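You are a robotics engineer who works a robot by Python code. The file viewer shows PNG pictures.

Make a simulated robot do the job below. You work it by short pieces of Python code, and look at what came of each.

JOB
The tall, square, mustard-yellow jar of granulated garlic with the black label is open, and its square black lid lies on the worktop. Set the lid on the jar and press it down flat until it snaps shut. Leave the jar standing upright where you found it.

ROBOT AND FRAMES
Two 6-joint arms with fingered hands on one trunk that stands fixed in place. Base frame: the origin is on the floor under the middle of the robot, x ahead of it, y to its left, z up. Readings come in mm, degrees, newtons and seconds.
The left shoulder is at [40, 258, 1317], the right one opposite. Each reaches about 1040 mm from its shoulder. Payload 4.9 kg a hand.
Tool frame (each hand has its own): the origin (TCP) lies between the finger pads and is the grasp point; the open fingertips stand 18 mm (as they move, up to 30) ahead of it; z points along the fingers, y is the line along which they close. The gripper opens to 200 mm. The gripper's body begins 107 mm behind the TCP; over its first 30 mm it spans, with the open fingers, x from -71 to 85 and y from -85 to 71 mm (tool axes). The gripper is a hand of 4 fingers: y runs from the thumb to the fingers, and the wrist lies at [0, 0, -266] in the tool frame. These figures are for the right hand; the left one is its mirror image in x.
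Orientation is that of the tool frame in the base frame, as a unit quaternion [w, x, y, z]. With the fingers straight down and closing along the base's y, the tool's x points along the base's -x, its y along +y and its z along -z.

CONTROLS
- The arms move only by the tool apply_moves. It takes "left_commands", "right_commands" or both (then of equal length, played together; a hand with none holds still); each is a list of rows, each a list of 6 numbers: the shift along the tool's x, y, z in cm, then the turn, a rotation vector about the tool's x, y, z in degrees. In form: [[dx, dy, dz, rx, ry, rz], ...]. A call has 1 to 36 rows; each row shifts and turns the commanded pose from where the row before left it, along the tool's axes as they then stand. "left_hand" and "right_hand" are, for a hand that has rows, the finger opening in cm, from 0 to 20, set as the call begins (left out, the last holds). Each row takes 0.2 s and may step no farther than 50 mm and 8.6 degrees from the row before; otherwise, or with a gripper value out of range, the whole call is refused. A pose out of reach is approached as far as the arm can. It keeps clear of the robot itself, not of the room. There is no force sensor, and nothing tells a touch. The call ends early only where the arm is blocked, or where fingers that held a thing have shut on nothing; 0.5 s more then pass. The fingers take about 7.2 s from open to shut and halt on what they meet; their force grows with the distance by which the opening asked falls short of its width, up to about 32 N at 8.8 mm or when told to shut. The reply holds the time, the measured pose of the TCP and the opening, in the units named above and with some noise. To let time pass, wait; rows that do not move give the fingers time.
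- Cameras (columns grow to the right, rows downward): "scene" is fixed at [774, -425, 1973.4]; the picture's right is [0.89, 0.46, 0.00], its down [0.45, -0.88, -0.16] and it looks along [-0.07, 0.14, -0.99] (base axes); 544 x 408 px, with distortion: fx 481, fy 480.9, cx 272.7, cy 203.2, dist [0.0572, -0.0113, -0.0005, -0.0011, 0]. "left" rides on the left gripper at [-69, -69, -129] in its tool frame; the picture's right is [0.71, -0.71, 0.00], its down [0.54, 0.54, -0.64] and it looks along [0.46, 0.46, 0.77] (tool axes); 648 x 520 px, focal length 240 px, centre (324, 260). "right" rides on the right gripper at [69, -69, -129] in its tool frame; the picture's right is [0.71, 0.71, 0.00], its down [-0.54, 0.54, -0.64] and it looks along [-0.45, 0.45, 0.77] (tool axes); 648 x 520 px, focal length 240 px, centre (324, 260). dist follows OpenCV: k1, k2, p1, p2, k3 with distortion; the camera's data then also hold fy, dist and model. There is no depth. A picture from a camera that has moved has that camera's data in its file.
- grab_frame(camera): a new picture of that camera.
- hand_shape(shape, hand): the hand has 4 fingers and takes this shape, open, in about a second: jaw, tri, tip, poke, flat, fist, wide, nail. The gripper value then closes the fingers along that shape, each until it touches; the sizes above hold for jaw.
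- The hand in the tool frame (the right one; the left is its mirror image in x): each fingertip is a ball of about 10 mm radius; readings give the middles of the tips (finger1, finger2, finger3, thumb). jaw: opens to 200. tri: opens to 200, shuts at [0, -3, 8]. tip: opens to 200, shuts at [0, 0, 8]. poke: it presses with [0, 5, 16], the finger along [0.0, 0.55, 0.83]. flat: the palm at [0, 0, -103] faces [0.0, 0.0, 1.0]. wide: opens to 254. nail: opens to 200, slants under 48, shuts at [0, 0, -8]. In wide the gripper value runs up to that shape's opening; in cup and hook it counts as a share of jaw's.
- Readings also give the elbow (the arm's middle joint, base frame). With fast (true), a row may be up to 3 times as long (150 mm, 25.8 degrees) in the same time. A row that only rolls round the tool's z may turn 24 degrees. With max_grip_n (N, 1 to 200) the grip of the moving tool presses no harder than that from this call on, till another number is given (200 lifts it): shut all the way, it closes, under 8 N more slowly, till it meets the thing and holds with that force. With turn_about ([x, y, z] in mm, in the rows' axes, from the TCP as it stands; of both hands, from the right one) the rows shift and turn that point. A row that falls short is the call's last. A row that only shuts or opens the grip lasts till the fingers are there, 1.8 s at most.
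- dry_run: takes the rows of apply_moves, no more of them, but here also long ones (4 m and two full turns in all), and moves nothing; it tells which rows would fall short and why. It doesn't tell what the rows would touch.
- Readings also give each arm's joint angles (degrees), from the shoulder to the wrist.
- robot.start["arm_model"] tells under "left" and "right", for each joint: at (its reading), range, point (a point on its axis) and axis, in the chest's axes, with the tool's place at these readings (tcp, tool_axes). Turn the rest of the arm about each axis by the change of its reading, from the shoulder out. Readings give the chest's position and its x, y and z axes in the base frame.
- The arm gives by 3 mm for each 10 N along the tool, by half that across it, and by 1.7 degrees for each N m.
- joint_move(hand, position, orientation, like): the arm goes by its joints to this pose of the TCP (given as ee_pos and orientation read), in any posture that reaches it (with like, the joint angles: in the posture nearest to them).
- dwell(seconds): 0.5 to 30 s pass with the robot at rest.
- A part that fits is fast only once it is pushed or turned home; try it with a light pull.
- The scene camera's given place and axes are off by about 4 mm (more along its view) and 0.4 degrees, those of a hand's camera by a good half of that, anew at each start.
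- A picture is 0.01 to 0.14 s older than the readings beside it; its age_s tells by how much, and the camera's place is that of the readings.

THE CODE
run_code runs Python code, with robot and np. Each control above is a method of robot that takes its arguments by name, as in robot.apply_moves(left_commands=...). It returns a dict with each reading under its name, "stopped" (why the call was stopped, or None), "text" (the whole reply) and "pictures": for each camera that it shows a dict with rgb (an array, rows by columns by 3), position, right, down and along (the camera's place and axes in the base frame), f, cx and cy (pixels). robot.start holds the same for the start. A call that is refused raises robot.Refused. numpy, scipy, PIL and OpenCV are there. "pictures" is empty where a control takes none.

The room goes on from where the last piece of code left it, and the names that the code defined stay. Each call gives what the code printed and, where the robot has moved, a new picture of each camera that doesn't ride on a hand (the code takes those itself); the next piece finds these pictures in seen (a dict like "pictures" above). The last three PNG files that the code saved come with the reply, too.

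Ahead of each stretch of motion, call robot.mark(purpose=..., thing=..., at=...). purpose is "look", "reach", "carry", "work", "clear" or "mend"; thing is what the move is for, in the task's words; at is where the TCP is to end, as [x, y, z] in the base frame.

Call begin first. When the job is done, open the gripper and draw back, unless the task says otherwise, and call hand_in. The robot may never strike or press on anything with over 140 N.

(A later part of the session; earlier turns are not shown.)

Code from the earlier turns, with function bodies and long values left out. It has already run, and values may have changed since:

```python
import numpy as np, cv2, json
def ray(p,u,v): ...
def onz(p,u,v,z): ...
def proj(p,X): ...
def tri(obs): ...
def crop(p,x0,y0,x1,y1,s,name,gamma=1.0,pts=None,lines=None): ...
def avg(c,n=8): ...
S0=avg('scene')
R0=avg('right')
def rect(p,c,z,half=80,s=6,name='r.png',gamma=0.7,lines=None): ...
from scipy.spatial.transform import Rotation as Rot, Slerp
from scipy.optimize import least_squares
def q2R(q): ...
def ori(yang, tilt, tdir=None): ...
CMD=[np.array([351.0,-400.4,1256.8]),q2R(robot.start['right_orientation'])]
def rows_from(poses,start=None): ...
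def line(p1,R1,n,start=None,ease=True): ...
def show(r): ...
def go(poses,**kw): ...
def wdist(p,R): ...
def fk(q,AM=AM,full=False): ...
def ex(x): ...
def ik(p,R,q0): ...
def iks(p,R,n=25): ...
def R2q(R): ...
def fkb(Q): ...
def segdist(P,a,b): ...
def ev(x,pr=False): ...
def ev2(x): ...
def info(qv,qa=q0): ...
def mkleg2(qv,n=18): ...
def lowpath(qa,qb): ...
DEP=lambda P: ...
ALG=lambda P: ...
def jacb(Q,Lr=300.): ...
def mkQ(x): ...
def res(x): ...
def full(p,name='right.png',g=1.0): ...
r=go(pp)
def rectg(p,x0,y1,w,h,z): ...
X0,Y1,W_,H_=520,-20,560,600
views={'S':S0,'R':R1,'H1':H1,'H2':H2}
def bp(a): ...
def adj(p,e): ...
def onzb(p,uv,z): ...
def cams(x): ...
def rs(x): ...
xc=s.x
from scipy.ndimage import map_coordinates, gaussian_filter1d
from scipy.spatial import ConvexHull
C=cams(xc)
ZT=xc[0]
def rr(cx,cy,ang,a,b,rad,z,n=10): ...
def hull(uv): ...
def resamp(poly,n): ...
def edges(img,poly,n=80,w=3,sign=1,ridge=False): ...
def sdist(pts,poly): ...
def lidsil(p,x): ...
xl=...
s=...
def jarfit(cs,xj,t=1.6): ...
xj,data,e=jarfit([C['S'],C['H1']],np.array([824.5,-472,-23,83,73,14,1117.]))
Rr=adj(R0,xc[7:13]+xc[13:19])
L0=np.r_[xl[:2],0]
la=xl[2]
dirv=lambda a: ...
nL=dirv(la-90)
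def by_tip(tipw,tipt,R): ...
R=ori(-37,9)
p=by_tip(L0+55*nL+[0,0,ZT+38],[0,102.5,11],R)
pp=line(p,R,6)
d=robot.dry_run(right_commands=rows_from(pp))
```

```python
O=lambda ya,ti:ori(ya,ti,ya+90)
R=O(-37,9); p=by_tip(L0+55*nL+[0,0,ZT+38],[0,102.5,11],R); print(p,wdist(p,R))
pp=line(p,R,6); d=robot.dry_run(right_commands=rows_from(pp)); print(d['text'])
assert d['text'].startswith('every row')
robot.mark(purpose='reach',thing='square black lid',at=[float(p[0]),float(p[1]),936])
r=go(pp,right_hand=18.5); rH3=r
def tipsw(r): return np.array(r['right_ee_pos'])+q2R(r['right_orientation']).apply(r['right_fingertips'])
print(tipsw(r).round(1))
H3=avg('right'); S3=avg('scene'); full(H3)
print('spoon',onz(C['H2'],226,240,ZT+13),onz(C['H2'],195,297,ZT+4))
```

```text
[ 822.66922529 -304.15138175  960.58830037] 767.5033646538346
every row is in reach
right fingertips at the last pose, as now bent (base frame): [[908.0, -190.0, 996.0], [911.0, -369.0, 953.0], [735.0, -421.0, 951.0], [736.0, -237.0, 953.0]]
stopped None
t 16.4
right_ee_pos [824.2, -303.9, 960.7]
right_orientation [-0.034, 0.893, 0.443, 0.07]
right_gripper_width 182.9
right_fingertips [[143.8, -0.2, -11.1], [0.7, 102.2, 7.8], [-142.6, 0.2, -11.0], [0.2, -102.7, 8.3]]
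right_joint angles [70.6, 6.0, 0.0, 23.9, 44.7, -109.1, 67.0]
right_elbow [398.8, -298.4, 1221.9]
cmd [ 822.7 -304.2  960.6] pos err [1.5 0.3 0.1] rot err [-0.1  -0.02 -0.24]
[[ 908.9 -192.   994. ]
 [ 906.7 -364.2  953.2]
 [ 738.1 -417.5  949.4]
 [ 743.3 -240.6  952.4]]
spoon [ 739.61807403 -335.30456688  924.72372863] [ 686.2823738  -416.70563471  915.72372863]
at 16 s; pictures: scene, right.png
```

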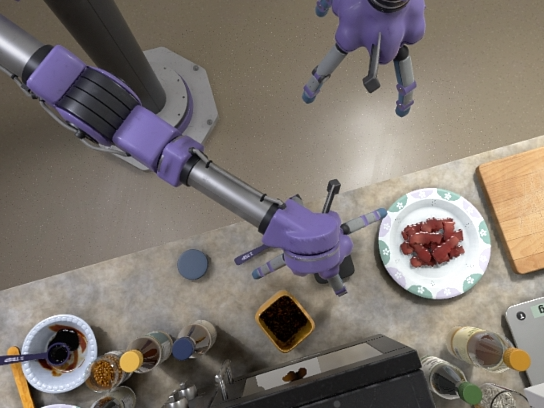

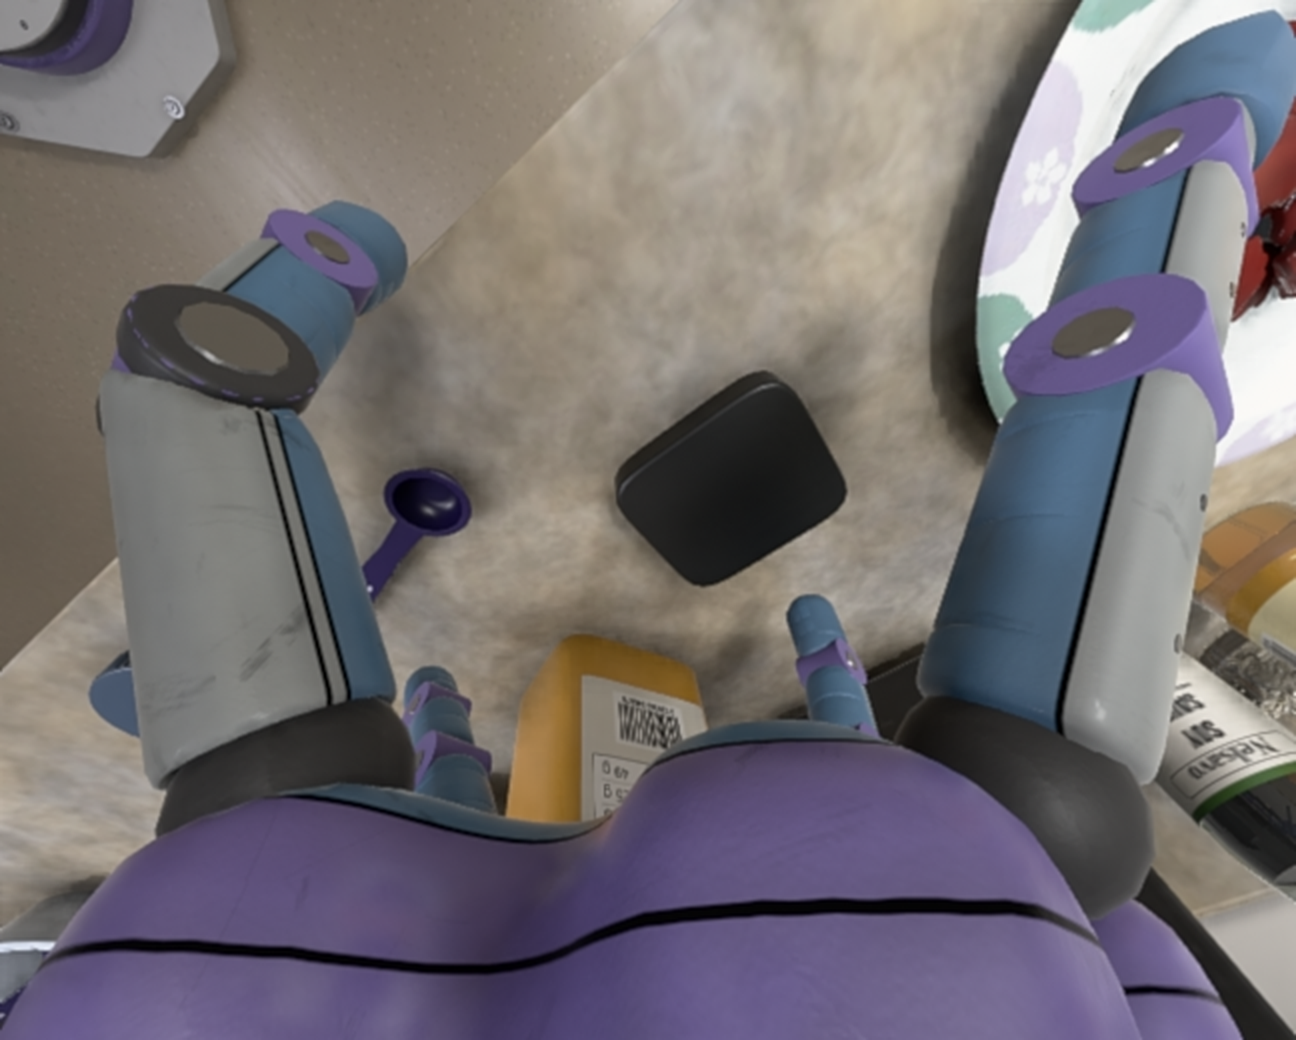

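```python
C['H3']=adj(H3,xc[7:13])
print('plate rim',tri([(C['H1'],351,113),(C['H2'],464,152)]),tri([(C['H2'],460,81),(C['H3'],522,89),(C['H1'],341.5,71)]))
def lidfit(p,x,free=[0,1,2],ws=(6,3,2),mask=None):
    x=np.array(x,float)
    for w in ws:
        e_,st=edges(p['rgb'].mean(2),lidsil(p,x),100,w); k=st>0.5
        if mask is not None: k&=mask(e_)
        def f(v):
            y=x.copy();y[free]=v;return sdist(e_[k],lidsil(p,y))
        s=least_squares(f,x[free],loss='cauchy',f_scale=.4); x[free]=s.x
    return x,np.median(np.abs(s.fun))
print(lidfit(C['H3'],xl))
A2,B2,RC=xl[3]/2,xl[4]/2,xl[5]
def rot2(a): c,s_=np.cos(a),np.sin(a); return np.array([[c,-s_],[s_,c]])
def closest(pb):
    c=np.clip(pb,[-(A2-RC),-(B2-RC)],[A2-RC,B2-RC]); d=pb-c; L=np.linalg.norm(d); return c+d/L*RC,d/L,L-RC
def simpush(tips,yaws,st,mu,rho):
    st=np.array(st,float)
    for i in range(1,len(tips)):
        for t in np.linspace(0,1,21)[1:]:
            P_=tips[i-1]+(tips[i]-tips[i-1])*t; dv=(tips[i]-tips[i-1])/20; dy=np.radians(yaws[i]-yaws[i-1])/20
            Rb=rot2(st[2]); c,n_,g=closest(Rb.T@(P_-st[:2]))
            if g>=10: continue
            tg=np.array([-n_[1],n_[0]]); v=-n_*(10-g)+tg*((Rb.T@dv)@tg-10*dy)
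            w=np.array([-c[1],c[0]]); Kk=np.eye(2)+np.outer(w,w)/rho**2; f=np.linalg.solve(Kk,v)
            if abs(f@tg)>mu*(-f@n_):
                f=-n_+mu*np.sign(f@tg)*tg; f*=(10-g)/(-(Kk@f)@n_)
            st[:2]+=Rb@f; st[2]+=w@f/rho**2
    return st
def design(off=-26,fa=24,rho=44,end=-23):
    st=np.array([xl[0],xl[1],np.radians(xl[2])]); c=np.array([off,-B2]); f=rot2(np.radians(fa))@[0,1.]; w=np.array([-c[1],c[0]]); out=[]
    while st[2]>np.radians(end):
        out.append([*(st[:2]+rot2(st[2])@(c+[0,-10])),np.degrees(st[2]),*st[:2]]); st[:2]+=rot2(st[2])@f*.2; st[2]+=w@f*.2/rho**2
    return np.array(out)
D=design(); n=16; tt=np.linspace(0,1,n+1); tt=.6*tt+.4*tt*tt*(3-2*tt); D=D[np.round(tt*(len(D)-1)).astype(int)]
print(D.round(1)[::4],DEP(D[-1,3:5]))
yaws=-40+(-113+40)*tt
for mu in [.4,.7,1.2]:
    for rho in [33,44,55]:
        st=simpush(D[:,:2],yaws,[xl[0],xl[1],np.radians(xl[2])],mu,rho); print(mu,rho,st[:2].round(0),np.degrees(st[2]).round(0),DEP(st[:2]).round(0))
FT=np.array(r['right_fingertips'])
def O2(ya,ty,tx): # tx>0 lowers finger2 against the thumb
    v=ty*dirv(ya+90)-tx*dirv(ya); return ori(ya,np.linalg.norm(v),np.degrees(np.arctan2(v[1],v[0])))
JB=rr(xj[0],xj[1],xj[2],92,84,18,0)[:,:2]
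def clear(p,R,FT):
    T=p+R.apply(FT); base=p+R.apply([[52,0,-107],[0,52,-107],[-52,0,-107],[0,-52,-107]])
    Lk=np.vstack([T+(base-T)*t for t in np.linspace(0,1,8)])
    sp=segdist(Lk,np.array([739.6,-335.3,ZT+8]),np.array([686,-417,ZT+2])).min()-17; bowl=np.linalg.norm(np.c_[np.maximum(np.linalg.norm(Lk[:,:2]-[739.6,-335.3],axis=1)-18,0),np.maximum(Lk[:,2]-ZT-16,0)],axis=1).min()-10
    pl=np.linalg.norm(np.c_[np.maximum(np.linalg.norm(Lk[:,:2]-[1046,-182],axis=1)-122,0),np.maximum(Lk[:,2]-ZT-24,0)],axis=1).min()-10
    return dict(h=(T[:,2]-ZT).round(0).tolist(),spoon=round(min(sp,bowl)),plate=round(pl),jar=round(min(sdist(Lk[:,:2],JB).min()-13,sdist(base[:,:2],JB).min()-24)),w=round(wdist(p,R),1))
sweep=[]
for i in range(n+1):
    R=O2(yaws[i],2.5+0*tt[i],2.0+5*min(1,tt[i]*3)); p=by_tip([*D[i,:2],ZT+12.5],FT[1],R); sweep.append((p,R)); print(i,p.round(0),clear(p,R,FT))
```

```text
plate rim (array([ 961.84391492, -251.42079751,  930.48526595]), [0.6534931540554739, 0.6534931540554497]) (array([ 937.03974335, -200.11096703,  934.39755304]), [0.684875645766929, 0.18317991809870604, 0.7196692093319336])
(array([ 868.96235413, -323.797194  ,   43.44831054,   86.62282332,
         77.64797885,   16.19020966,   14.72554077]), np.float64(0.19425747988065178))
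[[ 882.4 -377.8   43.4  867.8 -324.5]
 [ 858.6 -373.9   29.3  857.4 -318.6]
 [ 829.1 -359.5   10.2  846.1 -306.8]
 [ 806.1 -336.5   -8.8  839.3 -292.2]
 [ 794.6 -315.2  -22.8  837.6 -280.3]] 85.97085714305945
0.4 33 [ 854. -297.] -22.0 109.0
0.4 44 [ 843. -281.] -18.0 90.0
0.4 55 [ 842. -276.] 4.0 86.0
0.7 33 [ 849. -295.] -36.0 104.0
0.7 44 [ 839. -281.] -22.0 87.0
0.7 55 [ 830. -271.] -7.0 74.0
1.2 33 [ 846. -294.] -40.0 102.0
1.2 44 [ 839. -281.] -22.0 87.0
1.2 55 [ 830. -271.] -7.0 74.0
0 [ 804. -313.  936.] {'h': [41.0, 12.0, 29.0, 19.0], 'spoon': 19, 'plate': 24, 'jar': 47, 'w': np.float64(775.2)}
1 [ 802. -309.  937.] {'h': [42.0, 12.0, 30.0, 21.0], 'spoon': 13, 'plate': 21, 'jar': 52, 'w': np.float64(775.0)}
2 [ 802. -304.  938.] {'h': [44.0, 12.0, 31.0, 24.0], 'spoon': 11, 'plate': 18, 'jar': 51, 'w': np.float64(775.0)}
3 [ 801. -298.  940.] {'h': [45.0, 12.0, 33.0, 27.0], 'spoon': 14, 'plate': 15, 'jar': 50, 'w': np.float64(775.0)}
4 [ 800. -291.  941.] {'h': [47.0, 12.0, 34.0, 31.0], 'spoon': 23, 'plate': 14, 'jar': 49, 'w': np.float64(774.8)}
5 [ 801. -284.  943.] {'h': [49.0, 12.0, 36.0, 34.0], 'spoon': 35, 'plate': 15, 'jar': 48, 'w': np.float64(774.6)}
6 [ 801. -277.  944.] {'h': [50.0, 12.0, 37.0, 37.0], 'spoon': 42, 'plate': 16, 'jar': 48, 'w': np.float64(773.7)}
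7 [ 803. -270.  944.] {'h': [50.0, 12.0, 37.0, 37.0], 'spoon': 47, 'plate': 16, 'jar': 49, 'w': np.float64(771.3)}
8 [ 804. -262.  944.] {'h': [50.0, 12.0, 37.0, 37.0], 'spoon': 56, 'plate': 16, 'jar': 52, 'w': np.float64(769.3)}
9 [ 807. -255.  944.] {'h': [50.0, 12.0, 37.0, 37.0], 'spoon': 56, 'plate': 16, 'jar': 55, 'w': np.float64(768.5)}
10 [ 810. -248.  944.] {'h': [50.0, 12.0, 37.0, 37.0], 'spoon': 50, 'plate': 16, 'jar': 60, 'w': np.float64(768.3)}
11 [ 814. -242.  944.] {'h': [50.0, 12.0, 37.0, 37.0], 'spoon': 44, 'plate': 16, 'jar': 66, 'w': np.float64(768.9)}
12 [ 818. -237.  944.] {'h': [50.0, 12.0, 37.0, 37.0], 'spoon': 39, 'plate': 16, 'jar': 72, 'w': np.float64(770.0)}
13 [ 822. -232.  944.] {'h': [50.0, 12.0, 37.0, 37.0], 'spoon': 35, 'plate': 16, 'jar': 78, 'w': np.float64(771.5)}
14 [ 826. -228.  944.] {'h': [50.0, 12.0, 37.0, 37.0], 'spoon': 32, 'plate': 16, 'jar': 84, 'w': np.float64(773.4)}
15 [ 830. -225.  944.] {'h': [50.0, 12.0, 37.0, 37.0], 'spoon': 31, 'plate': 16, 'jar': 89, 'w': np.float64(775.3)}
16 [ 833. -222.  944.] {'h': [50.0, 12.0, 37.0, 37.0], 'spoon': 31, 'plate': 17, 'jar': 94, 'w': np.float64(777.1)}
at 16 s; pictures: none, as the robot has not moved
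```

```python
xl[:2]=[868.3,-324.2]
D=design(off=-24.5,fa=26); n=15; tt=np.linspace(0,1,n+1); tt=.6*tt+.4*tt*tt*(3-2*tt); D=D[np.round(tt*(len(D)-1)).astype(int)]
yaws=-40+(-113+40)*tt; sweep=[]
for i in range(n+1):
    R=O2(yaws[i],3.9+1.6*tt[i],1.8+4*min(1,tt[i]*3)); p=by_tip([*D[i,:2],ZT+12.7],FT[1],R); sweep.append((p,R))
pre=sweep[0][0]+7*nL+[0,0,1.5]
path=line(pre,sweep[0][1],5)+[(sweep[0][0]+3*nL,sweep[0][1])]+sweep
for p,R in path: print(p.round(0),clear(p,R,FT))
d=robot.dry_run(right_commands=rows_from(path)); print(d['text'])
assert d['text'].startswith('every row') and all(min(clear(p,R,FT)[k] for k in ('spoon','plate','jar'))>6 and wdist(p,R)<772 for p,R in path)
robot.mark(purpose='work',thing='square black lid',at=path[-1][0].tolist())
r=go(path); rH4=r; print(tipsw(r).round(1))
H4=avg('right'); S4=avg('scene'); full(H4)
```

```text
[ 821. -306.  957.] {'h': [77.0, 37.0, 36.0, 38.0], 'spoon': 36, 'plate': 46, 'jar': 40, 'w': np.float64(768.9)}
[ 818. -309.  952.] {'h': [69.0, 31.0, 33.0, 33.0], 'spoon': 32, 'plate': 39, 'jar': 41, 'w': np.float64(770.9)}
[ 815. -312.  946.] {'h': [60.0, 24.0, 31.0, 28.0], 'spoon': 29, 'plate': 32, 'jar': 41, 'w': np.float64(773.4)}
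[ 812. -315.  940.] {'h': [52.0, 18.0, 28.0, 23.0], 'spoon': 25, 'plate': 26, 'jar': 41, 'w': np.float64(775.6)}
[ 810. -317.  937.] {'h': [46.0, 14.0, 26.0, 20.0], 'spoon': 23, 'plate': 23, 'jar': 40, 'w': np.float64(777.2)}
[ 807. -314.  935.] {'h': [44.0, 13.0, 25.0, 19.0], 'spoon': 19, 'plate': 24, 'jar': 44, 'w': np.float64(774.4)}
[ 805. -312.  935.] {'h': [44.0, 13.0, 25.0, 19.0], 'spoon': 17, 'plate': 25, 'jar': 47, 'w': np.float64(772.2)}
[ 804. -307.  936.] {'h': [46.0, 13.0, 26.0, 21.0], 'spoon': 10, 'plate': 22, 'jar': 51, 'w': np.float64(771.0)}
[ 802. -302.  937.] {'h': [47.0, 13.0, 27.0, 23.0], 'spoon': 6, 'plate': 19, 'jar': 52, 'w': np.float64(769.6)}
[ 802. -296.  939.] {'h': [49.0, 13.0, 28.0, 26.0], 'spoon': 11, 'plate': 17, 'jar': 51, 'w': np.float64(768.5)}
[ 801. -289.  940.] {'h': [50.0, 13.0, 29.0, 28.0], 'spoon': 22, 'plate': 17, 'jar': 50, 'w': np.float64(767.0)}
[ 802. -281.  942.] {'h': [52.0, 13.0, 30.0, 32.0], 'spoon': 36, 'plate': 18, 'jar': 49, 'w': np.float64(765.5)}
[ 802. -274.  942.] {'h': [53.0, 13.0, 30.0, 33.0], 'spoon': 40, 'plate': 19, 'jar': 49, 'w': np.float64(762.9)}
[ 804. -266.  942.] {'h': [53.0, 13.0, 30.0, 33.0], 'spoon': 48, 'plate': 19, 'jar': 51, 'w': np.float64(760.1)}
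[ 806. -258.  942.] {'h': [54.0, 13.0, 30.0, 33.0], 'spoon': 58, 'plate': 20, 'jar': 53, 'w': np.float64(758.3)}
[ 809. -251.  942.] {'h': [54.0, 13.0, 29.0, 33.0], 'spoon': 52, 'plate': 20, 'jar': 58, 'w': np.float64(757.4)}
[ 813. -244.  942.] {'h': [54.0, 13.0, 29.0, 33.0], 'spoon': 46, 'plate': 20, 'jar': 63, 'w': np.float64(757.5)}
[ 817. -238.  942.] {'h': [55.0, 13.0, 29.0, 33.0], 'spoon': 40, 'plate': 21, 'jar': 70, 'w': np.float64(758.5)}
[ 821. -233.  942.] {'h': [55.0, 13.0, 29.0, 33.0], 'spoon': 36, 'plate': 21, 'jar': 76, 'w': np.float64(760.1)}
[ 825. -229.  942.] {'h': [55.0, 13.0, 28.0, 33.0], 'spoon': 33, 'plate': 21, 'jar': 82, 'w': np.float64(762.3)}
[ 829. -225.  942.] {'h': [55.0, 13.0, 28.0, 33.0], 'spoon': 31, 'plate': 21, 'jar': 88, 'w': np.float64(764.5)}
[ 832. -222.  942.] {'h': [55.0, 13.0, 28.0, 33.0], 'spoon': 30, 'plate': 22, 'jar': 93, 'w': np.float64(766.7)}
right hand would fall short: row 5, 7, 11, 13, 14, 16, 19 (row 5: joint 3 at its end (1 is at the shoulder); short by 5.0 mm and 1.0 degrees; another posture of the arm reaches the last pose)
right fingertips at the last pose, as now bent (base frame): [[963.0, -279.0, 967.0], [794.0, -315.0, 924.0], [700.0, -167.0, 940.0], [873.0, -127.0, 945.0]]
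Traceback (most recent call last):
  File "code27", line 11, in <module>
    assert d['text'].startswith('every row') and all(min(clear(p,R,FT)[k] for k in ('spoon','plate','jar'))>6 and wdist(p,R)<772 for p,R in path)
           ^^^^^^^^^^^^^^^^^^^^^^^^^^^^^^^^^^^^^^^^^^^^^^^^^^^^^^^^^^^^^^^^^^^^^^^^^^^^^^^^^^^^^^^^^^^^^^^^^^^^^^^^^^^^^^^^^^^^^^^^^^^^^^^^^^^^^^
AssertionError
at 16 s; pictures: scene
```

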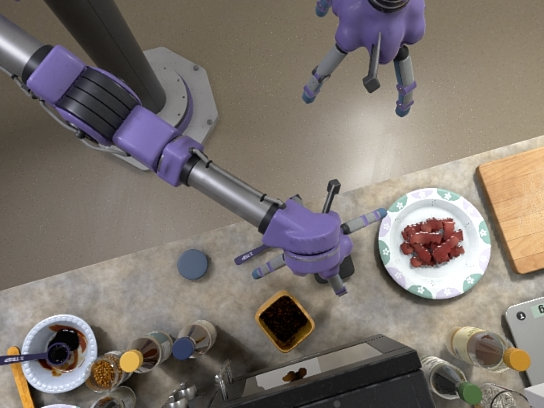

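```python
tipsP=[np.r_[D[0,:2],ZT+14.2]+6.5*nL,np.r_[D[0,:2],ZT+12.7]+3*nL]+[np.r_[D[i,:2],ZT+12.7] for i in range(n+1)]
yw=np.r_[-37,-37.5,-38+(-113+38)*tt**1.2]
ty=np.r_[5.6,5.3,np.interp(tt,[0,.2,.5,1],[4.9,3.9,4.2,5.6])]; tx=np.r_[1.2,1.4,np.interp(tt,[0,.2,.45,1],[1.6,3.6,5.5,5.5])]
sweep=[(by_tip(a,FT[1],O2(b_,c_,d_)),O2(b_,c_,d_)) for a,b_,c_,d_ in zip(tipsP,yw,ty,tx)]
path=line(*sweep[0],5)+sweep[1:]
for p,R in path: print(p.round(0),clear(p,R,FT))
d=robot.dry_run(right_commands=rows_from(path)); print(d['text'])
assert d['text'].startswith('every row') and all(min(clear(p,R,FT)[k] for k in ('spoon','plate','jar'))>=5 and wdist(p,R)<771 for p,R in path)
robot.mark(purpose='work',thing='square black lid',at=path[-1][0].tolist())
r=go(path); rH4=r; print(tipsw(r).round(1))
H4=avg('right'); S4=avg('scene'); full(H4)
```

```text
[ 820. -307.  957.] {'h': [77.0, 37.0, 35.0, 37.0], 'spoon': 36, 'plate': 47, 'jar': 39, 'w': np.float64(767.6)}
[ 816. -311.  951.] {'h': [70.0, 31.0, 31.0, 32.0], 'spoon': 33, 'plate': 42, 'jar': 39, 'w': np.float64(767.9)}
[ 812. -315.  945.] {'h': [62.0, 24.0, 27.0, 26.0], 'spoon': 30, 'plate': 37, 'jar': 38, 'w': np.float64(768.2)}
[ 809. -319.  940.] {'h': [54.0, 18.0, 24.0, 21.0], 'spoon': 28, 'plate': 34, 'jar': 36, 'w': np.float64(768.5)}
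[ 806. -321.  936.] {'h': [49.0, 14.0, 21.0, 18.0], 'spoon': 26, 'plate': 33, 'jar': 35, 'w': np.float64(768.8)}
[ 804. -318.  935.] {'h': [47.0, 13.0, 21.0, 17.0], 'spoon': 22, 'plate': 32, 'jar': 39, 'w': np.float64(768.1)}
[ 803. -315.  935.] {'h': [47.0, 13.0, 22.0, 18.0], 'spoon': 19, 'plate': 31, 'jar': 43, 'w': np.float64(767.8)}
[ 800. -312.  936.] {'h': [47.0, 13.0, 23.0, 19.0], 'spoon': 13, 'plate': 31, 'jar': 48, 'w': np.float64(765.9)}
[ 797. -308.  937.] {'h': [47.0, 13.0, 25.0, 21.0], 'spoon': 7, 'plate': 29, 'jar': 49, 'w': np.float64(764.0)}
[ 795. -302.  938.] {'h': [47.0, 13.0, 27.0, 24.0], 'spoon': 7, 'plate': 26, 'jar': 50, 'w': np.float64(762.9)}
[ 793. -295.  939.] {'h': [48.0, 13.0, 28.0, 26.0], 'spoon': 15, 'plate': 22, 'jar': 50, 'w': np.float64(761.1)}
[ 792. -287.  940.] {'h': [49.0, 13.0, 29.0, 28.0], 'spoon': 28, 'plate': 20, 'jar': 49, 'w': np.float64(758.7)}
[ 793. -278.  941.] {'h': [51.0, 13.0, 30.0, 30.0], 'spoon': 42, 'plate': 18, 'jar': 49, 'w': np.float64(756.9)}
[ 794. -269.  942.] {'h': [52.0, 13.0, 31.0, 32.0], 'spoon': 47, 'plate': 18, 'jar': 51, 'w': np.float64(755.4)}
[ 797. -260.  942.] {'h': [52.0, 13.0, 30.0, 32.0], 'spoon': 56, 'plate': 18, 'jar': 53, 'w': np.float64(753.6)}
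[ 801. -252.  942.] {'h': [53.0, 13.0, 30.0, 32.0], 'spoon': 52, 'plate': 19, 'jar': 58, 'w': np.float64(752.8)}
[ 805. -244.  942.] {'h': [53.0, 13.0, 29.0, 32.0], 'spoon': 46, 'plate': 19, 'jar': 63, 'w': np.float64(753.4)}
[ 811. -238.  942.] {'h': [54.0, 13.0, 29.0, 32.0], 'spoon': 40, 'plate': 20, 'jar': 70, 'w': np.float64(755.1)}
[ 817. -232.  942.] {'h': [54.0, 13.0, 28.0, 32.0], 'spoon': 36, 'plate': 20, 'jar': 76, 'w': np.float64(757.5)}
[ 822. -228.  942.] {'h': [54.0, 13.0, 28.0, 32.0], 'spoon': 33, 'plate': 20, 'jar': 82, 'w': np.float64(760.7)}
[ 828. -225.  942.] {'h': [55.0, 13.0, 27.0, 32.0], 'spoon': 31, 'plate': 21, 'jar': 88, 'w': np.float64(763.9)}
[ 832. -222.  942.] {'h': [55.0, 13.0, 27.0, 32.0], 'spoon': 30, 'plate': 22, 'jar': 93, 'w': np.float64(766.9)}
every row is in reach
right fingertips at the last pose, as now bent (base frame): [[963.0, -279.0, 967.0], [794.0, -315.0, 924.0], [700.0, -166.0, 939.0], [873.0, -127.0, 944.0]]
stopped None
t 21.3
right_ee_pos [832.3, -222.1, 942.3]
right_orientation [-0.037, 0.977, -0.201, 0.056]
right_gripper_width 184.4
right_fingertips [[143.8, -0.2, -11.1], [0.7, 102.2, 7.8], [-145.2, 0.1, -12.0], [0.2, -102.7, 8.3]]
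right_joint angles [69.5, -1.7, 0.0, 23.4, 34.5, -103.5, 147.1]
right_elbow [397.7, -249.2, 1217.0]
cmd [ 832.2 -222.2  941.9] pos err [0.1 0.1 0.4] rot err [ 0.02  0.17 -0.25]
[[ 962.3 -279.6  966.9]
 [ 794.2 -315.6  924.9]
 [ 698.2 -165.1  940.4]
 [ 873.4 -127.7  943.8]]
at 21 s; pictures: scene, right.png
```

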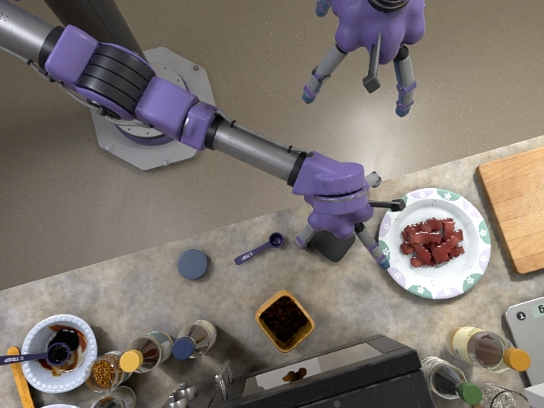

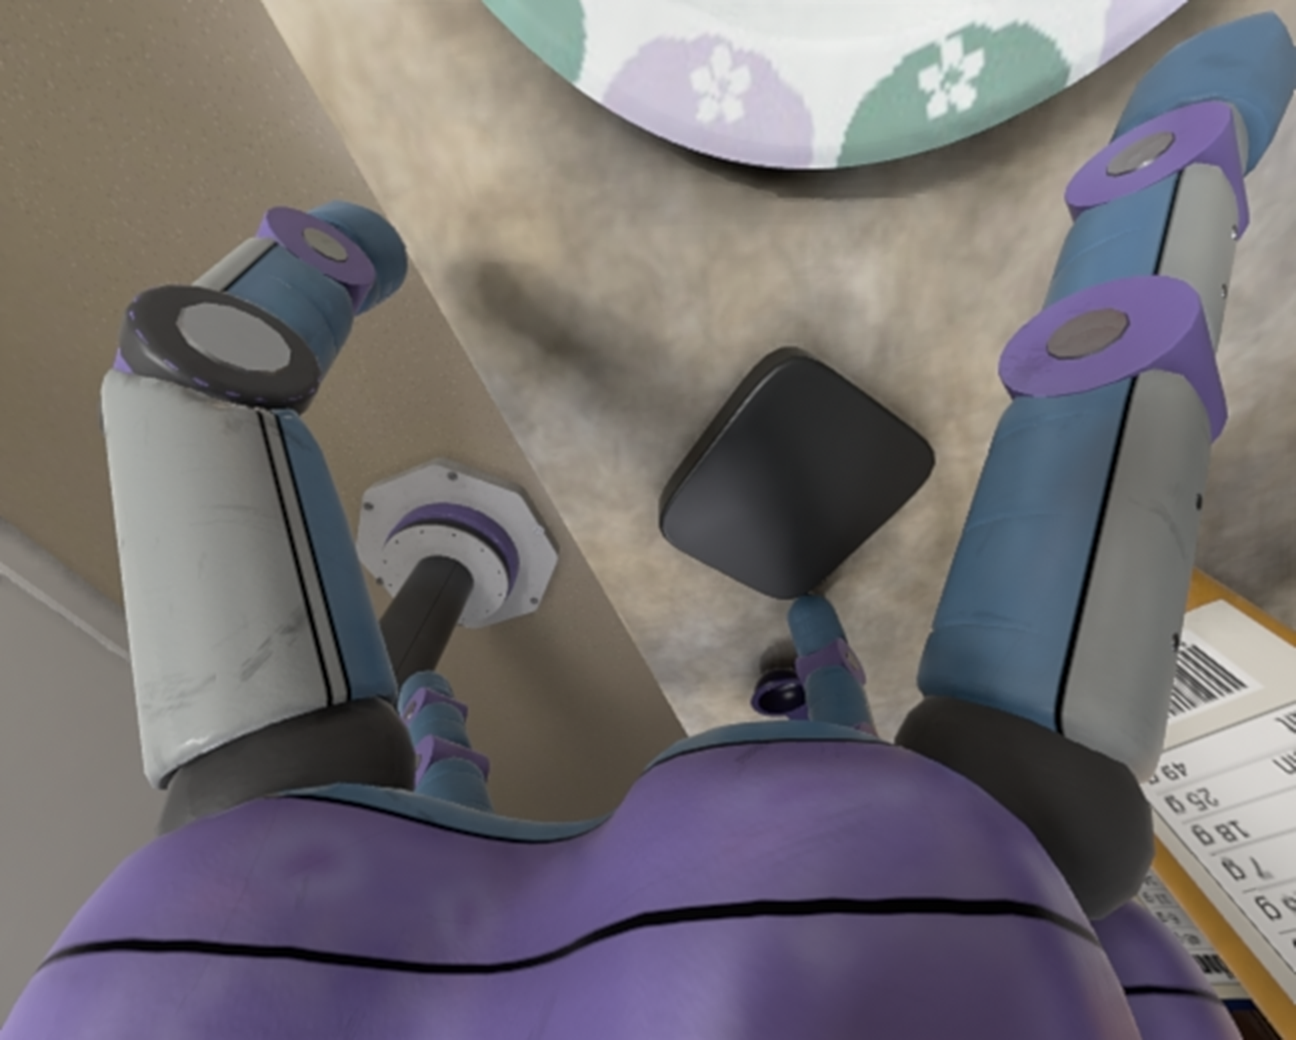

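```python
views.update(H3=H3,H4=H4); C['H4']=adj(H4,xc[7:13])
def match(keys):
    G={k:bp(rectg(C[k],X0,Y1,W_,H_,ZT)) for k in ['S']+keys}; out={k:([],[]) for k in keys}; hw=17;sr=5
    for cy in range(40,H_-40,15):
        for cx in range(40,W_-40,15):
            P3=np.array([X0+cx,Y1-cy,ZT])
            if DEP(P3)<28 or DEP(P3)>290: continue
            T=G['S'][cy-hw:cy+hw+1,cx-hw:cx+hw+1]
            if np.abs(T).max()>0.11: continue
            for k in keys:
                m=cv2.matchTemplate(G[k][cy-hw-sr:cy+hw+sr+1,cx-hw-sr:cx+hw+sr+1],T,cv2.TM_CCOEFF_NORMED); j,i=np.unravel_index(m.argmax(),m.shape)
                if m.max()<0.85 or min(i,j)==0 or max(i,j)==2*sr: continue
                dx=i-sr+.5*(m[j,i-1]-m[j,i+1])/(m[j,i-1]-2*m[j,i]+m[j,i+1]); dy=j-sr+.5*(m[j-1,i]-m[j+1,i])/(m[j-1,i]-2*m[j,i]+m[j+1,i])
                out[k][0].append(proj(C['S'],P3)[0]); out[k][1].append(proj(C[k],P3+[dx,-dy,0])[0])
    return {k:(np.array(a),np.array(b_)) for k,(a,b_) in out.items()}
KEYS=['R','H1','H2','H3','H4']
def calib(KEYS):
    PAIR=match(KEYS); print({k:len(v[0]) for k,v in PAIR.items()})
    def cams(x):
        C={'S':adj(S0,x[1:7])}
        for i,k in enumerate(KEYS): C[k]=adj(views[k],x[7:13]+x[13+6*i:19+6*i])
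        return C
    SIG=np.r_[[4,4,6,.4,.4,.4],[2,2,2.5,.25,.25,.25],np.tile([.5,.5,.5,.1,.1,.1],len(KEYS))]
    def rs(x):
        C=cams(x);out=[x[1:]/SIG]
        for k,(a,b_) in PAIR.items():
            if len(a): out.append(((onzb(C['S'],a,x[0])-onzb(C[k],b_,x[0]))[:,:2]/(0.9 if k=='R' else 0.45)).ravel())
        return np.concatenate(out)
    s=least_squares(rs,np.r_[911,np.zeros(len(SIG))],loss='soft_l1')
    np.set_printoptions(suppress=True); print(s.x[:13].round(2)); print(s.x[13:].reshape(-1,6).round(2)); print(np.sqrt(np.diag(np.linalg.inv(s.jac.T@s.jac)))[:13].round(2))
    return s.x,cams(s.x)
xc,C=calib(KEYS); ZT=xc[0]
c4=onz(C['H4'],398,240,ZT+14); x4=np.r_[c4[:2],-28,xl[3:]]
x4,e=lidfit(C['H4'],x4,ws=(10,5,3,2)); print(x4.round(2),e,DEP(x4[:2]))
x4b,e=lidfit(C['H4'],x4,free=list(range(7)),ws=(2,)); print(x4b.round(2),e)
E={k:edges(C[k]['rgb'].mean(2),lidsil(C[k],xl),80,3) for k in ['S','R','H1','H2','H3']}; E4=edges(C['H4']['rgb'].mean(2),lidsil(C['H4'],x4),80,2)
s=least_squares(lambda x:np.concatenate([sdist(E[k][0][E[k][1]>0],lidsil(C[k],x[:7])) for k in E]+[sdist(E4[0][E4[1]>0],lidsil(C['H4'],np.r_[x[7:],x[3:7]]))]),np.r_[xl,x4[:3]],loss='cauchy',f_scale=.3); print(s.x.round(2))
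xl=s.x[:7]; x4=np.r_[s.x[7:],s.x[3:7]]
xj,data,e=jarfit([C['S'],C['H1']],xj); print(xj.round(2),e)
crop(C['H4'],310,160,490,380,5,'a.png',0.6,lines=[proj(C['H4'],rr(*x4[:6],ZT)),proj(C['H4'],rr(*x4[:6],ZT+x4[6]))])
dd=np.clip(128+2*(S4['rgb']-S0['rgb']),0,255); crop(dd,150,160,510,400,3,'b.png')
```

```text
{'R': 139, 'H1': 145, 'H2': 101, 'H3': 43, 'H4': 1}
[911.09  -1.42  -2.06   1.67   0.13   0.28  -0.    -0.7   -0.29  -2.18
  -0.06   0.06   0.06]
[[-0.04  0.17  0.02 -0.05  0.02 -0.04]
 [-0.07 -0.3  -0.41  0.01  0.02  0.  ]
 [ 0.4  -0.06  0.13  0.04 -0.02  0.02]
 [-0.78  0.14  0.14 -0.01 -0.05  0.03]
 [ 0.19  0.   -0.02 -0.    0.03 -0.01]]
[2.41 2.44 2.19 2.48 0.11 0.13 0.14 0.8  1.48 1.91 0.07 0.09 0.12]
[ 844.44 -276.85  -10.31   86.62   77.65   16.19   14.73] 0.3743028738055614 88.13408948461495
[ 844.72 -276.5   -10.39   86.41   77.33   15.59   15.9 ] 0.11309331180355997
[ 868.18 -323.4    43.45   86.8    77.76   15.99   15.27  844.47 -276.73
  -10.41]
[ 824.92 -471.82  -22.9    81.27   73.12   16.6  1117.71] 0.1539666754959858
at 21 s; pictures: a.png, b.png
```

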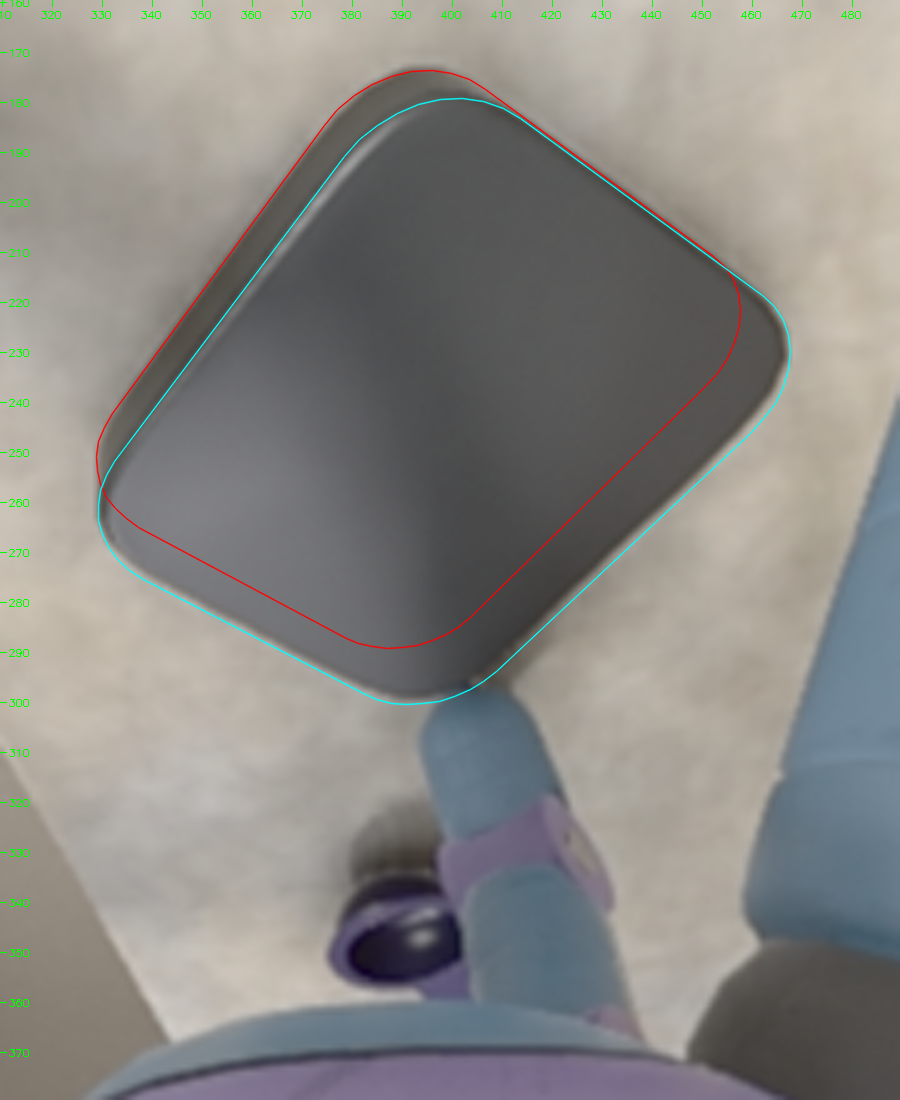

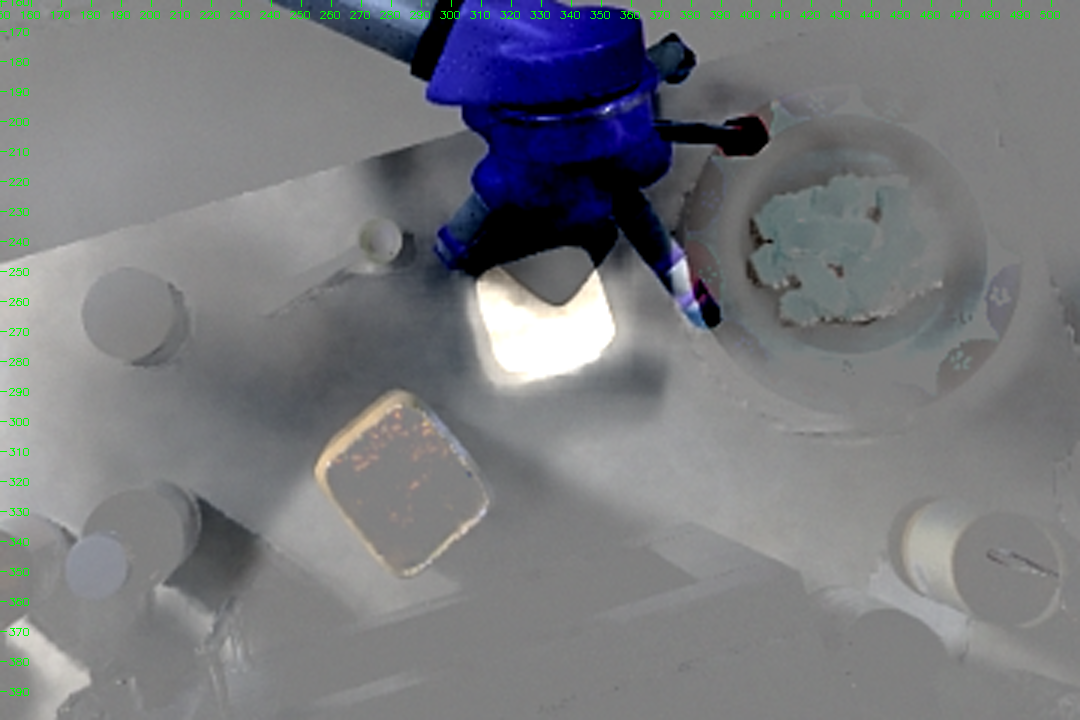

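```python
for k,uv in [('H4',(131,0)),('H4',(240,186)),('H4',(300,291)),('H4',(340,360)),('H3',(300,40)),('H3',(230,114))]:
    X=onz(C[k],*uv,ZT); print(k,X.round(0),DEP(X).round(1))
FT=np.array(r['right_fingertips']); L1=np.r_[x4[:2],ZT]
R=O(-103.5,13); p=by_tip(L1+[0,0,18],[0,0,8],R)
p0,Rs=CMD; sl=Slerp([0,1],Rot.concatenate([Rs,R])); n=15; path=[]
LB=rr(*x4[:6],0)[:,:2]
for i in range(1,n+1):
    t=i/n; a=1-(1-t)**1.5; Q=sl(t); c0=p0+Rs.apply([0,0,8]); c=c0+(L1+[0,0,18]-c0)*a
    path.append((by_tip(c,[0,0,8],Q),Q))
    rr_=max(57.5,102.3-14*.2*i-4); T=path[-1][0]+Q.apply([[0,rr_,8],[0,-rr_,8],FT[2],[0,102,8]])
    print(i,'gap',(sdist(T[:2,:2],LB)-10).round(1),'h',(T[:,2]-ZT).round(0),'near dep',DEP(T[2]).round(0),round(wdist(*path[-1])))
d=robot.dry_run(right_commands=rows_from(path)); print(d['text']); assert d['text'].startswith('every row')
robot.mark(purpose='reach',thing='square black lid',at=p.tolist())
r=go(path,right_hand=9.5); rH5=r; print(tipsw(r).round(1))
H5=avg('right'); full(H5); C['H5']=adj(H5,xc[7:13]); views['H5']=H5
x5,e=lidfit(C['H5'],x4,ws=(10,5,3,2)); print(x5.round(2),e)
```

```text
H4 [914. -86. 911.] -3.4
H4 [ 842. -155.  911.] -2.3
H4 [ 766. -226.  911.] -2.5
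H4 [ 686. -302.  911.] -2.0
H3 [ 800. -193.  911.] -3.0
H3 [ 758. -236.  911.] -1.0
1 gap [-0.2 91.1] h [14. 31. 27. 13.] near dep -88.0 766
2 gap [ 0.9 83.7] h [14. 30. 25. 13.] near dep -83.0 766
3 gap [ 2.4 76.5] h [14. 29. 23. 13.] near dep -78.0 765
4 gap [ 4.1 69.4] h [15. 27. 21. 14.] near dep -73.0 765
5 gap [ 5.9 62.5] h [15. 26. 20. 14.] near dep -68.0 764
6 gap [ 7.4 55.7] h [15. 25. 18. 14.] near dep -64.0 764
7 gap [ 8.7 49.2] h [16. 24. 16. 14.] near dep -59.0 763
8 gap [ 9.7 42.9] h [16. 23. 15. 15.] near dep -55.0 762
9 gap [10.5 36.8] h [16. 22. 13. 15.] near dep -51.0 761
10 gap [11. 31.] h [17. 21. 12. 15.] near dep -48.0 760
11 gap [11.1 25.4] h [17. 21. 10. 16.] near dep -44.0 759
12 gap [10.9 20.2] h [17. 20.  9. 16.] near dep -41.0 758
13 gap [10.3 15.4] h [17. 19.  7. 17.] near dep -38.0 757
14 gap [ 9.2 11. ] h [18. 18.  6. 17.] near dep -36.0 756
15 gap [8.5 8.5] h [18. 18.  5. 18.] near dep -34.0 754
every row is in reach
right fingertips at the last pose, as now bent (base frame): [[977.0, -308.0, 980.0], [821.0, -376.0, 929.0], [703.0, -243.0, 916.0], [868.0, -176.0, 929.0]]
stopped None
t 24.8
right_ee_pos [842.8, -275.6, 936.9]
right_orientation [0.014, 0.987, -0.115, 0.111]
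right_gripper_width 94.6
right_fingertips [[145.4, 0.1, -13.0], [-0.4, 56.7, 7.8], [-142.5, 0.5, -11.2], [0.1, -56.3, 9.0]]
right_joint angles [62.6, 0.3, 0.0, 35.3, 29.3, -103.0, 135.2]
right_elbow [385.3, -260.3, 1173.0]
cmd [ 842.7 -276.3  936.9] pos err [0.1 0.7 0. ] rot err [-0.08  0.18  0.19]
[[ 977.9 -307.6  981.9]
 [ 831.1 -331.1  929.3]
 [ 705.  -243.6  916.1]
 [ 857.8 -221.3  928. ]]
[ 854.29 -271.56  -16.88   86.8    77.76   15.99   15.27] 0.3423333721068911
at 25 s; pictures: scene, right.png
```

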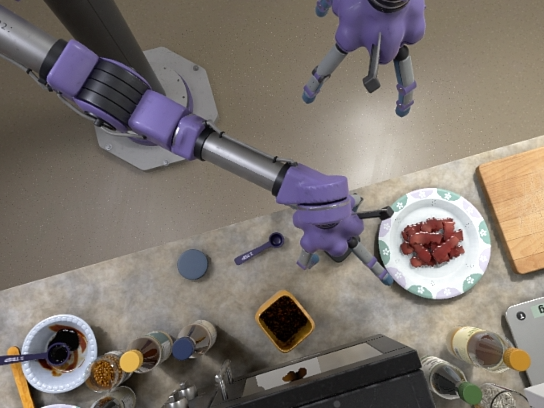

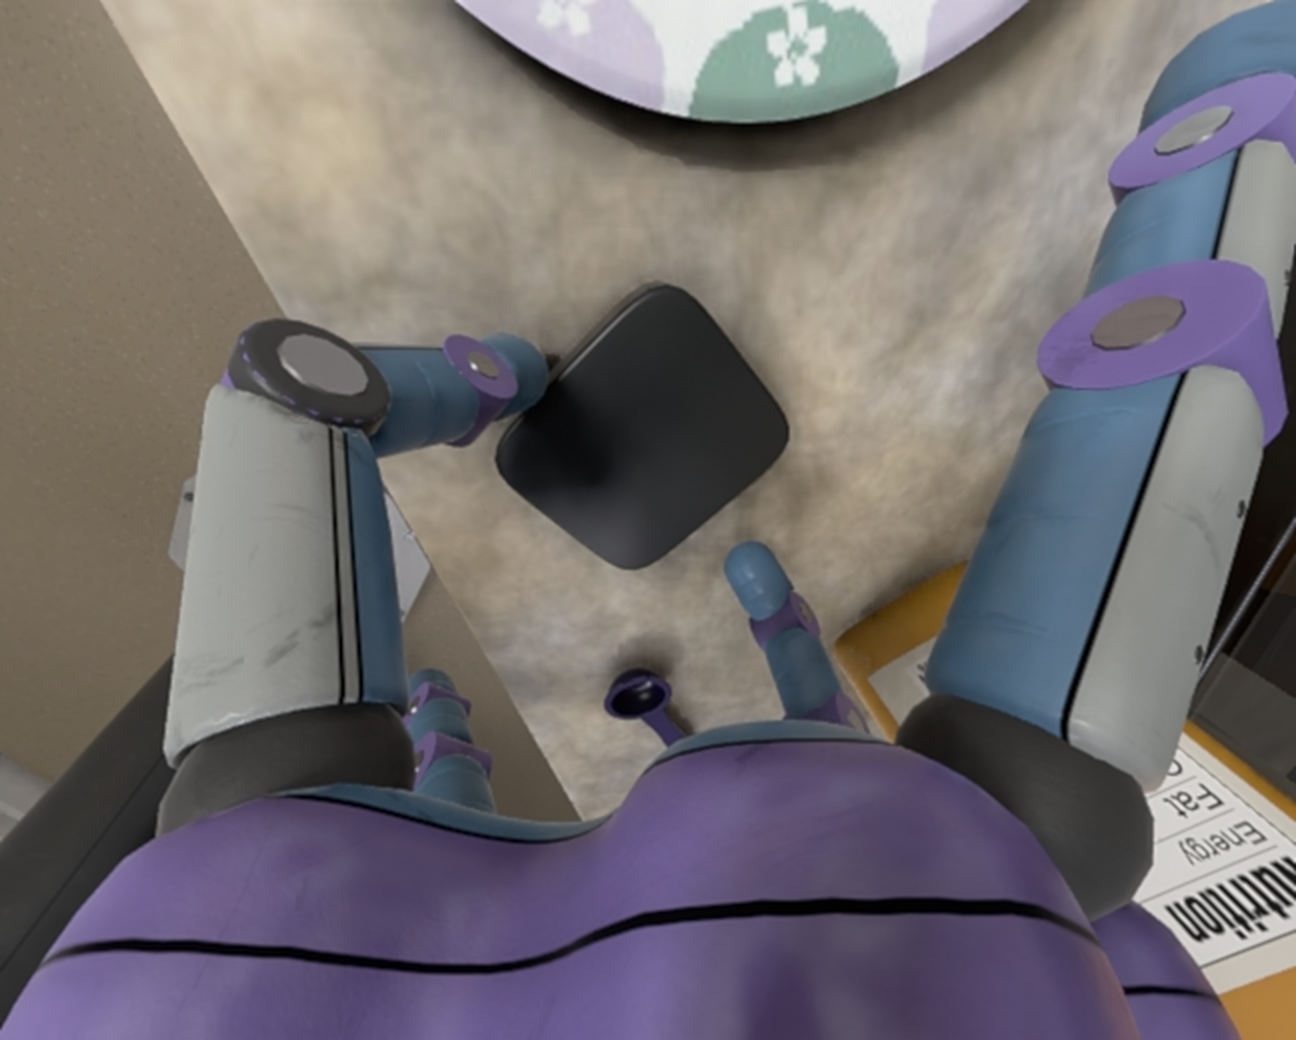

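```python
x5,e=lidfit(C['H5'],x5,ws=(3,2),mask=lambda e:np.linalg.norm(e-[262,190],axis=1)>24); print(x5.round(2),e)
L1=np.r_[x5[:2],ZT]; R=O(x5[2]-90,23)
p0,Rs=CMD; c0=p0+Rs.apply([0,0,8.3]); sl=Slerp([0,1],Rot.concatenate([Rs,R])); n=7; path=[]
for i in range(1,n+1):
    t=i/n; a=1-(1-t)**2; Q=sl(t); c=c0+(L1-c0)*a; c[2]=c0[2]+(ZT+10.6-c0[2])*t*t*(3-2*t); path.append((by_tip(c,[0,0,8.3],Q),Q))
p=path[-1][0]; tp=p+R.apply([-142.5,0,-11.2]); bs=p+R.apply([-52,0,-107]); print(DEP(tp),tp,DEP(tp+(bs-tp)*(ZT-tp[2])/(bs[2]-tp[2])))
d=robot.dry_run(right_commands=rows_from(path)); print(d['text']); assert d['text'].startswith('every row')
robot.mark(purpose='reach',thing='square black lid',at=p.tolist())
r=go(path); print(tipsw(r).round(1))
H6=avg('right',4); C['H6']=adj(H6,xc[7:13]); views['H6']=H6
x6,e=lidfit(C['H6'],x5,ws=(6,3,2)); print(x6.round(2),e)
if np.linalg.norm(x6[:2]-x5[:2])<2.5 and r['stopped'] is None:
    r=go([(p,R)]*2,right_hand=6.5,max_grip_n=12); print(tipsw(r).round(1))
rH7=r; H7=avg('right'); full(H7); C['H7']=adj(H7,xc[7:13]); views['H7']=H7
x7,e=lidfit(C['H7'],x6,ws=(6,3,2)); print(x7.round(2),e)
```

```text
[ 854.28 -271.53  -16.91   86.8    77.76   15.99   15.27] 0.31226080523640576
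-29.399925210301603 [ 721.49129204 -231.15437551  883.95764327] -20.661636867276513
every row is in reach
right fingertips at the last pose, as now bent (base frame): [[975.0, -308.0, 999.0], [838.0, -326.0, 922.0], [721.0, -231.0, 884.0], [871.0, -217.0, 922.0]]
stopped None
t 26.5
right_ee_pos [850.4, -269.9, 931.3]
right_orientation [0.031, 0.97, -0.144, 0.195]
right_gripper_width 94.8
right_fingertips [[145.4, 0.1, -13.0], [-0.4, 56.7, 7.8], [-142.5, 0.5, -11.2], [0.1, -56.3, 9.0]]
right_joint angles [52.9, -1.6, 0.0, 49.9, 21.5, -97.4, 137.5]
right_elbow [357.4, -247.3, 1119.1]
cmd [ 851.2 -270.6  929.3] pos err [-0.8  0.7  2. ] rot err [-0.15  0.29 -0.02]
[[ 973.9 -307.3  999.6]
 [ 836.4 -324.9  924.2]
 [ 720.4 -231.   886.5]
 [ 870.2 -217.1  922.8]]
[ 852.97 -271.39  -17.11   86.8    77.76   15.99   15.27] 0.3142227652034535
stopped None
t 27.8
right_ee_pos [850.2, -269.5, 930.9]
right_orientation [0.03, 0.97, -0.145, 0.194]
right_gripper_width 75.9
right_fingertips [[131.2, 0.6, -0.8], [0.1, 47.0, 8.2], [-132.1, 0.7, -2.2], [0.3, -46.9, 7.6]]
right_joint angles [52.9, -1.6, 0.0, 49.9, 21.6, -97.5, 137.5]
right_elbow [357.4, -247.3, 1119.1]
cmd [ 851.2 -270.6  929.3] pos err [-1.   1.1  1.6] rot err [-0.    0.38 -0.11]
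[[ 965.5 -305.3  982.1]
 [ 839.5 -315.4  923.5]
 [ 732.6 -234.3  882.1]
 [ 867.  -225.6  923.9]]
[ 852.64 -272.03  -17.09   86.8    77.76   15.99   15.27] 0.3046910799291709
at 28 s; pictures: scene, right.png
```

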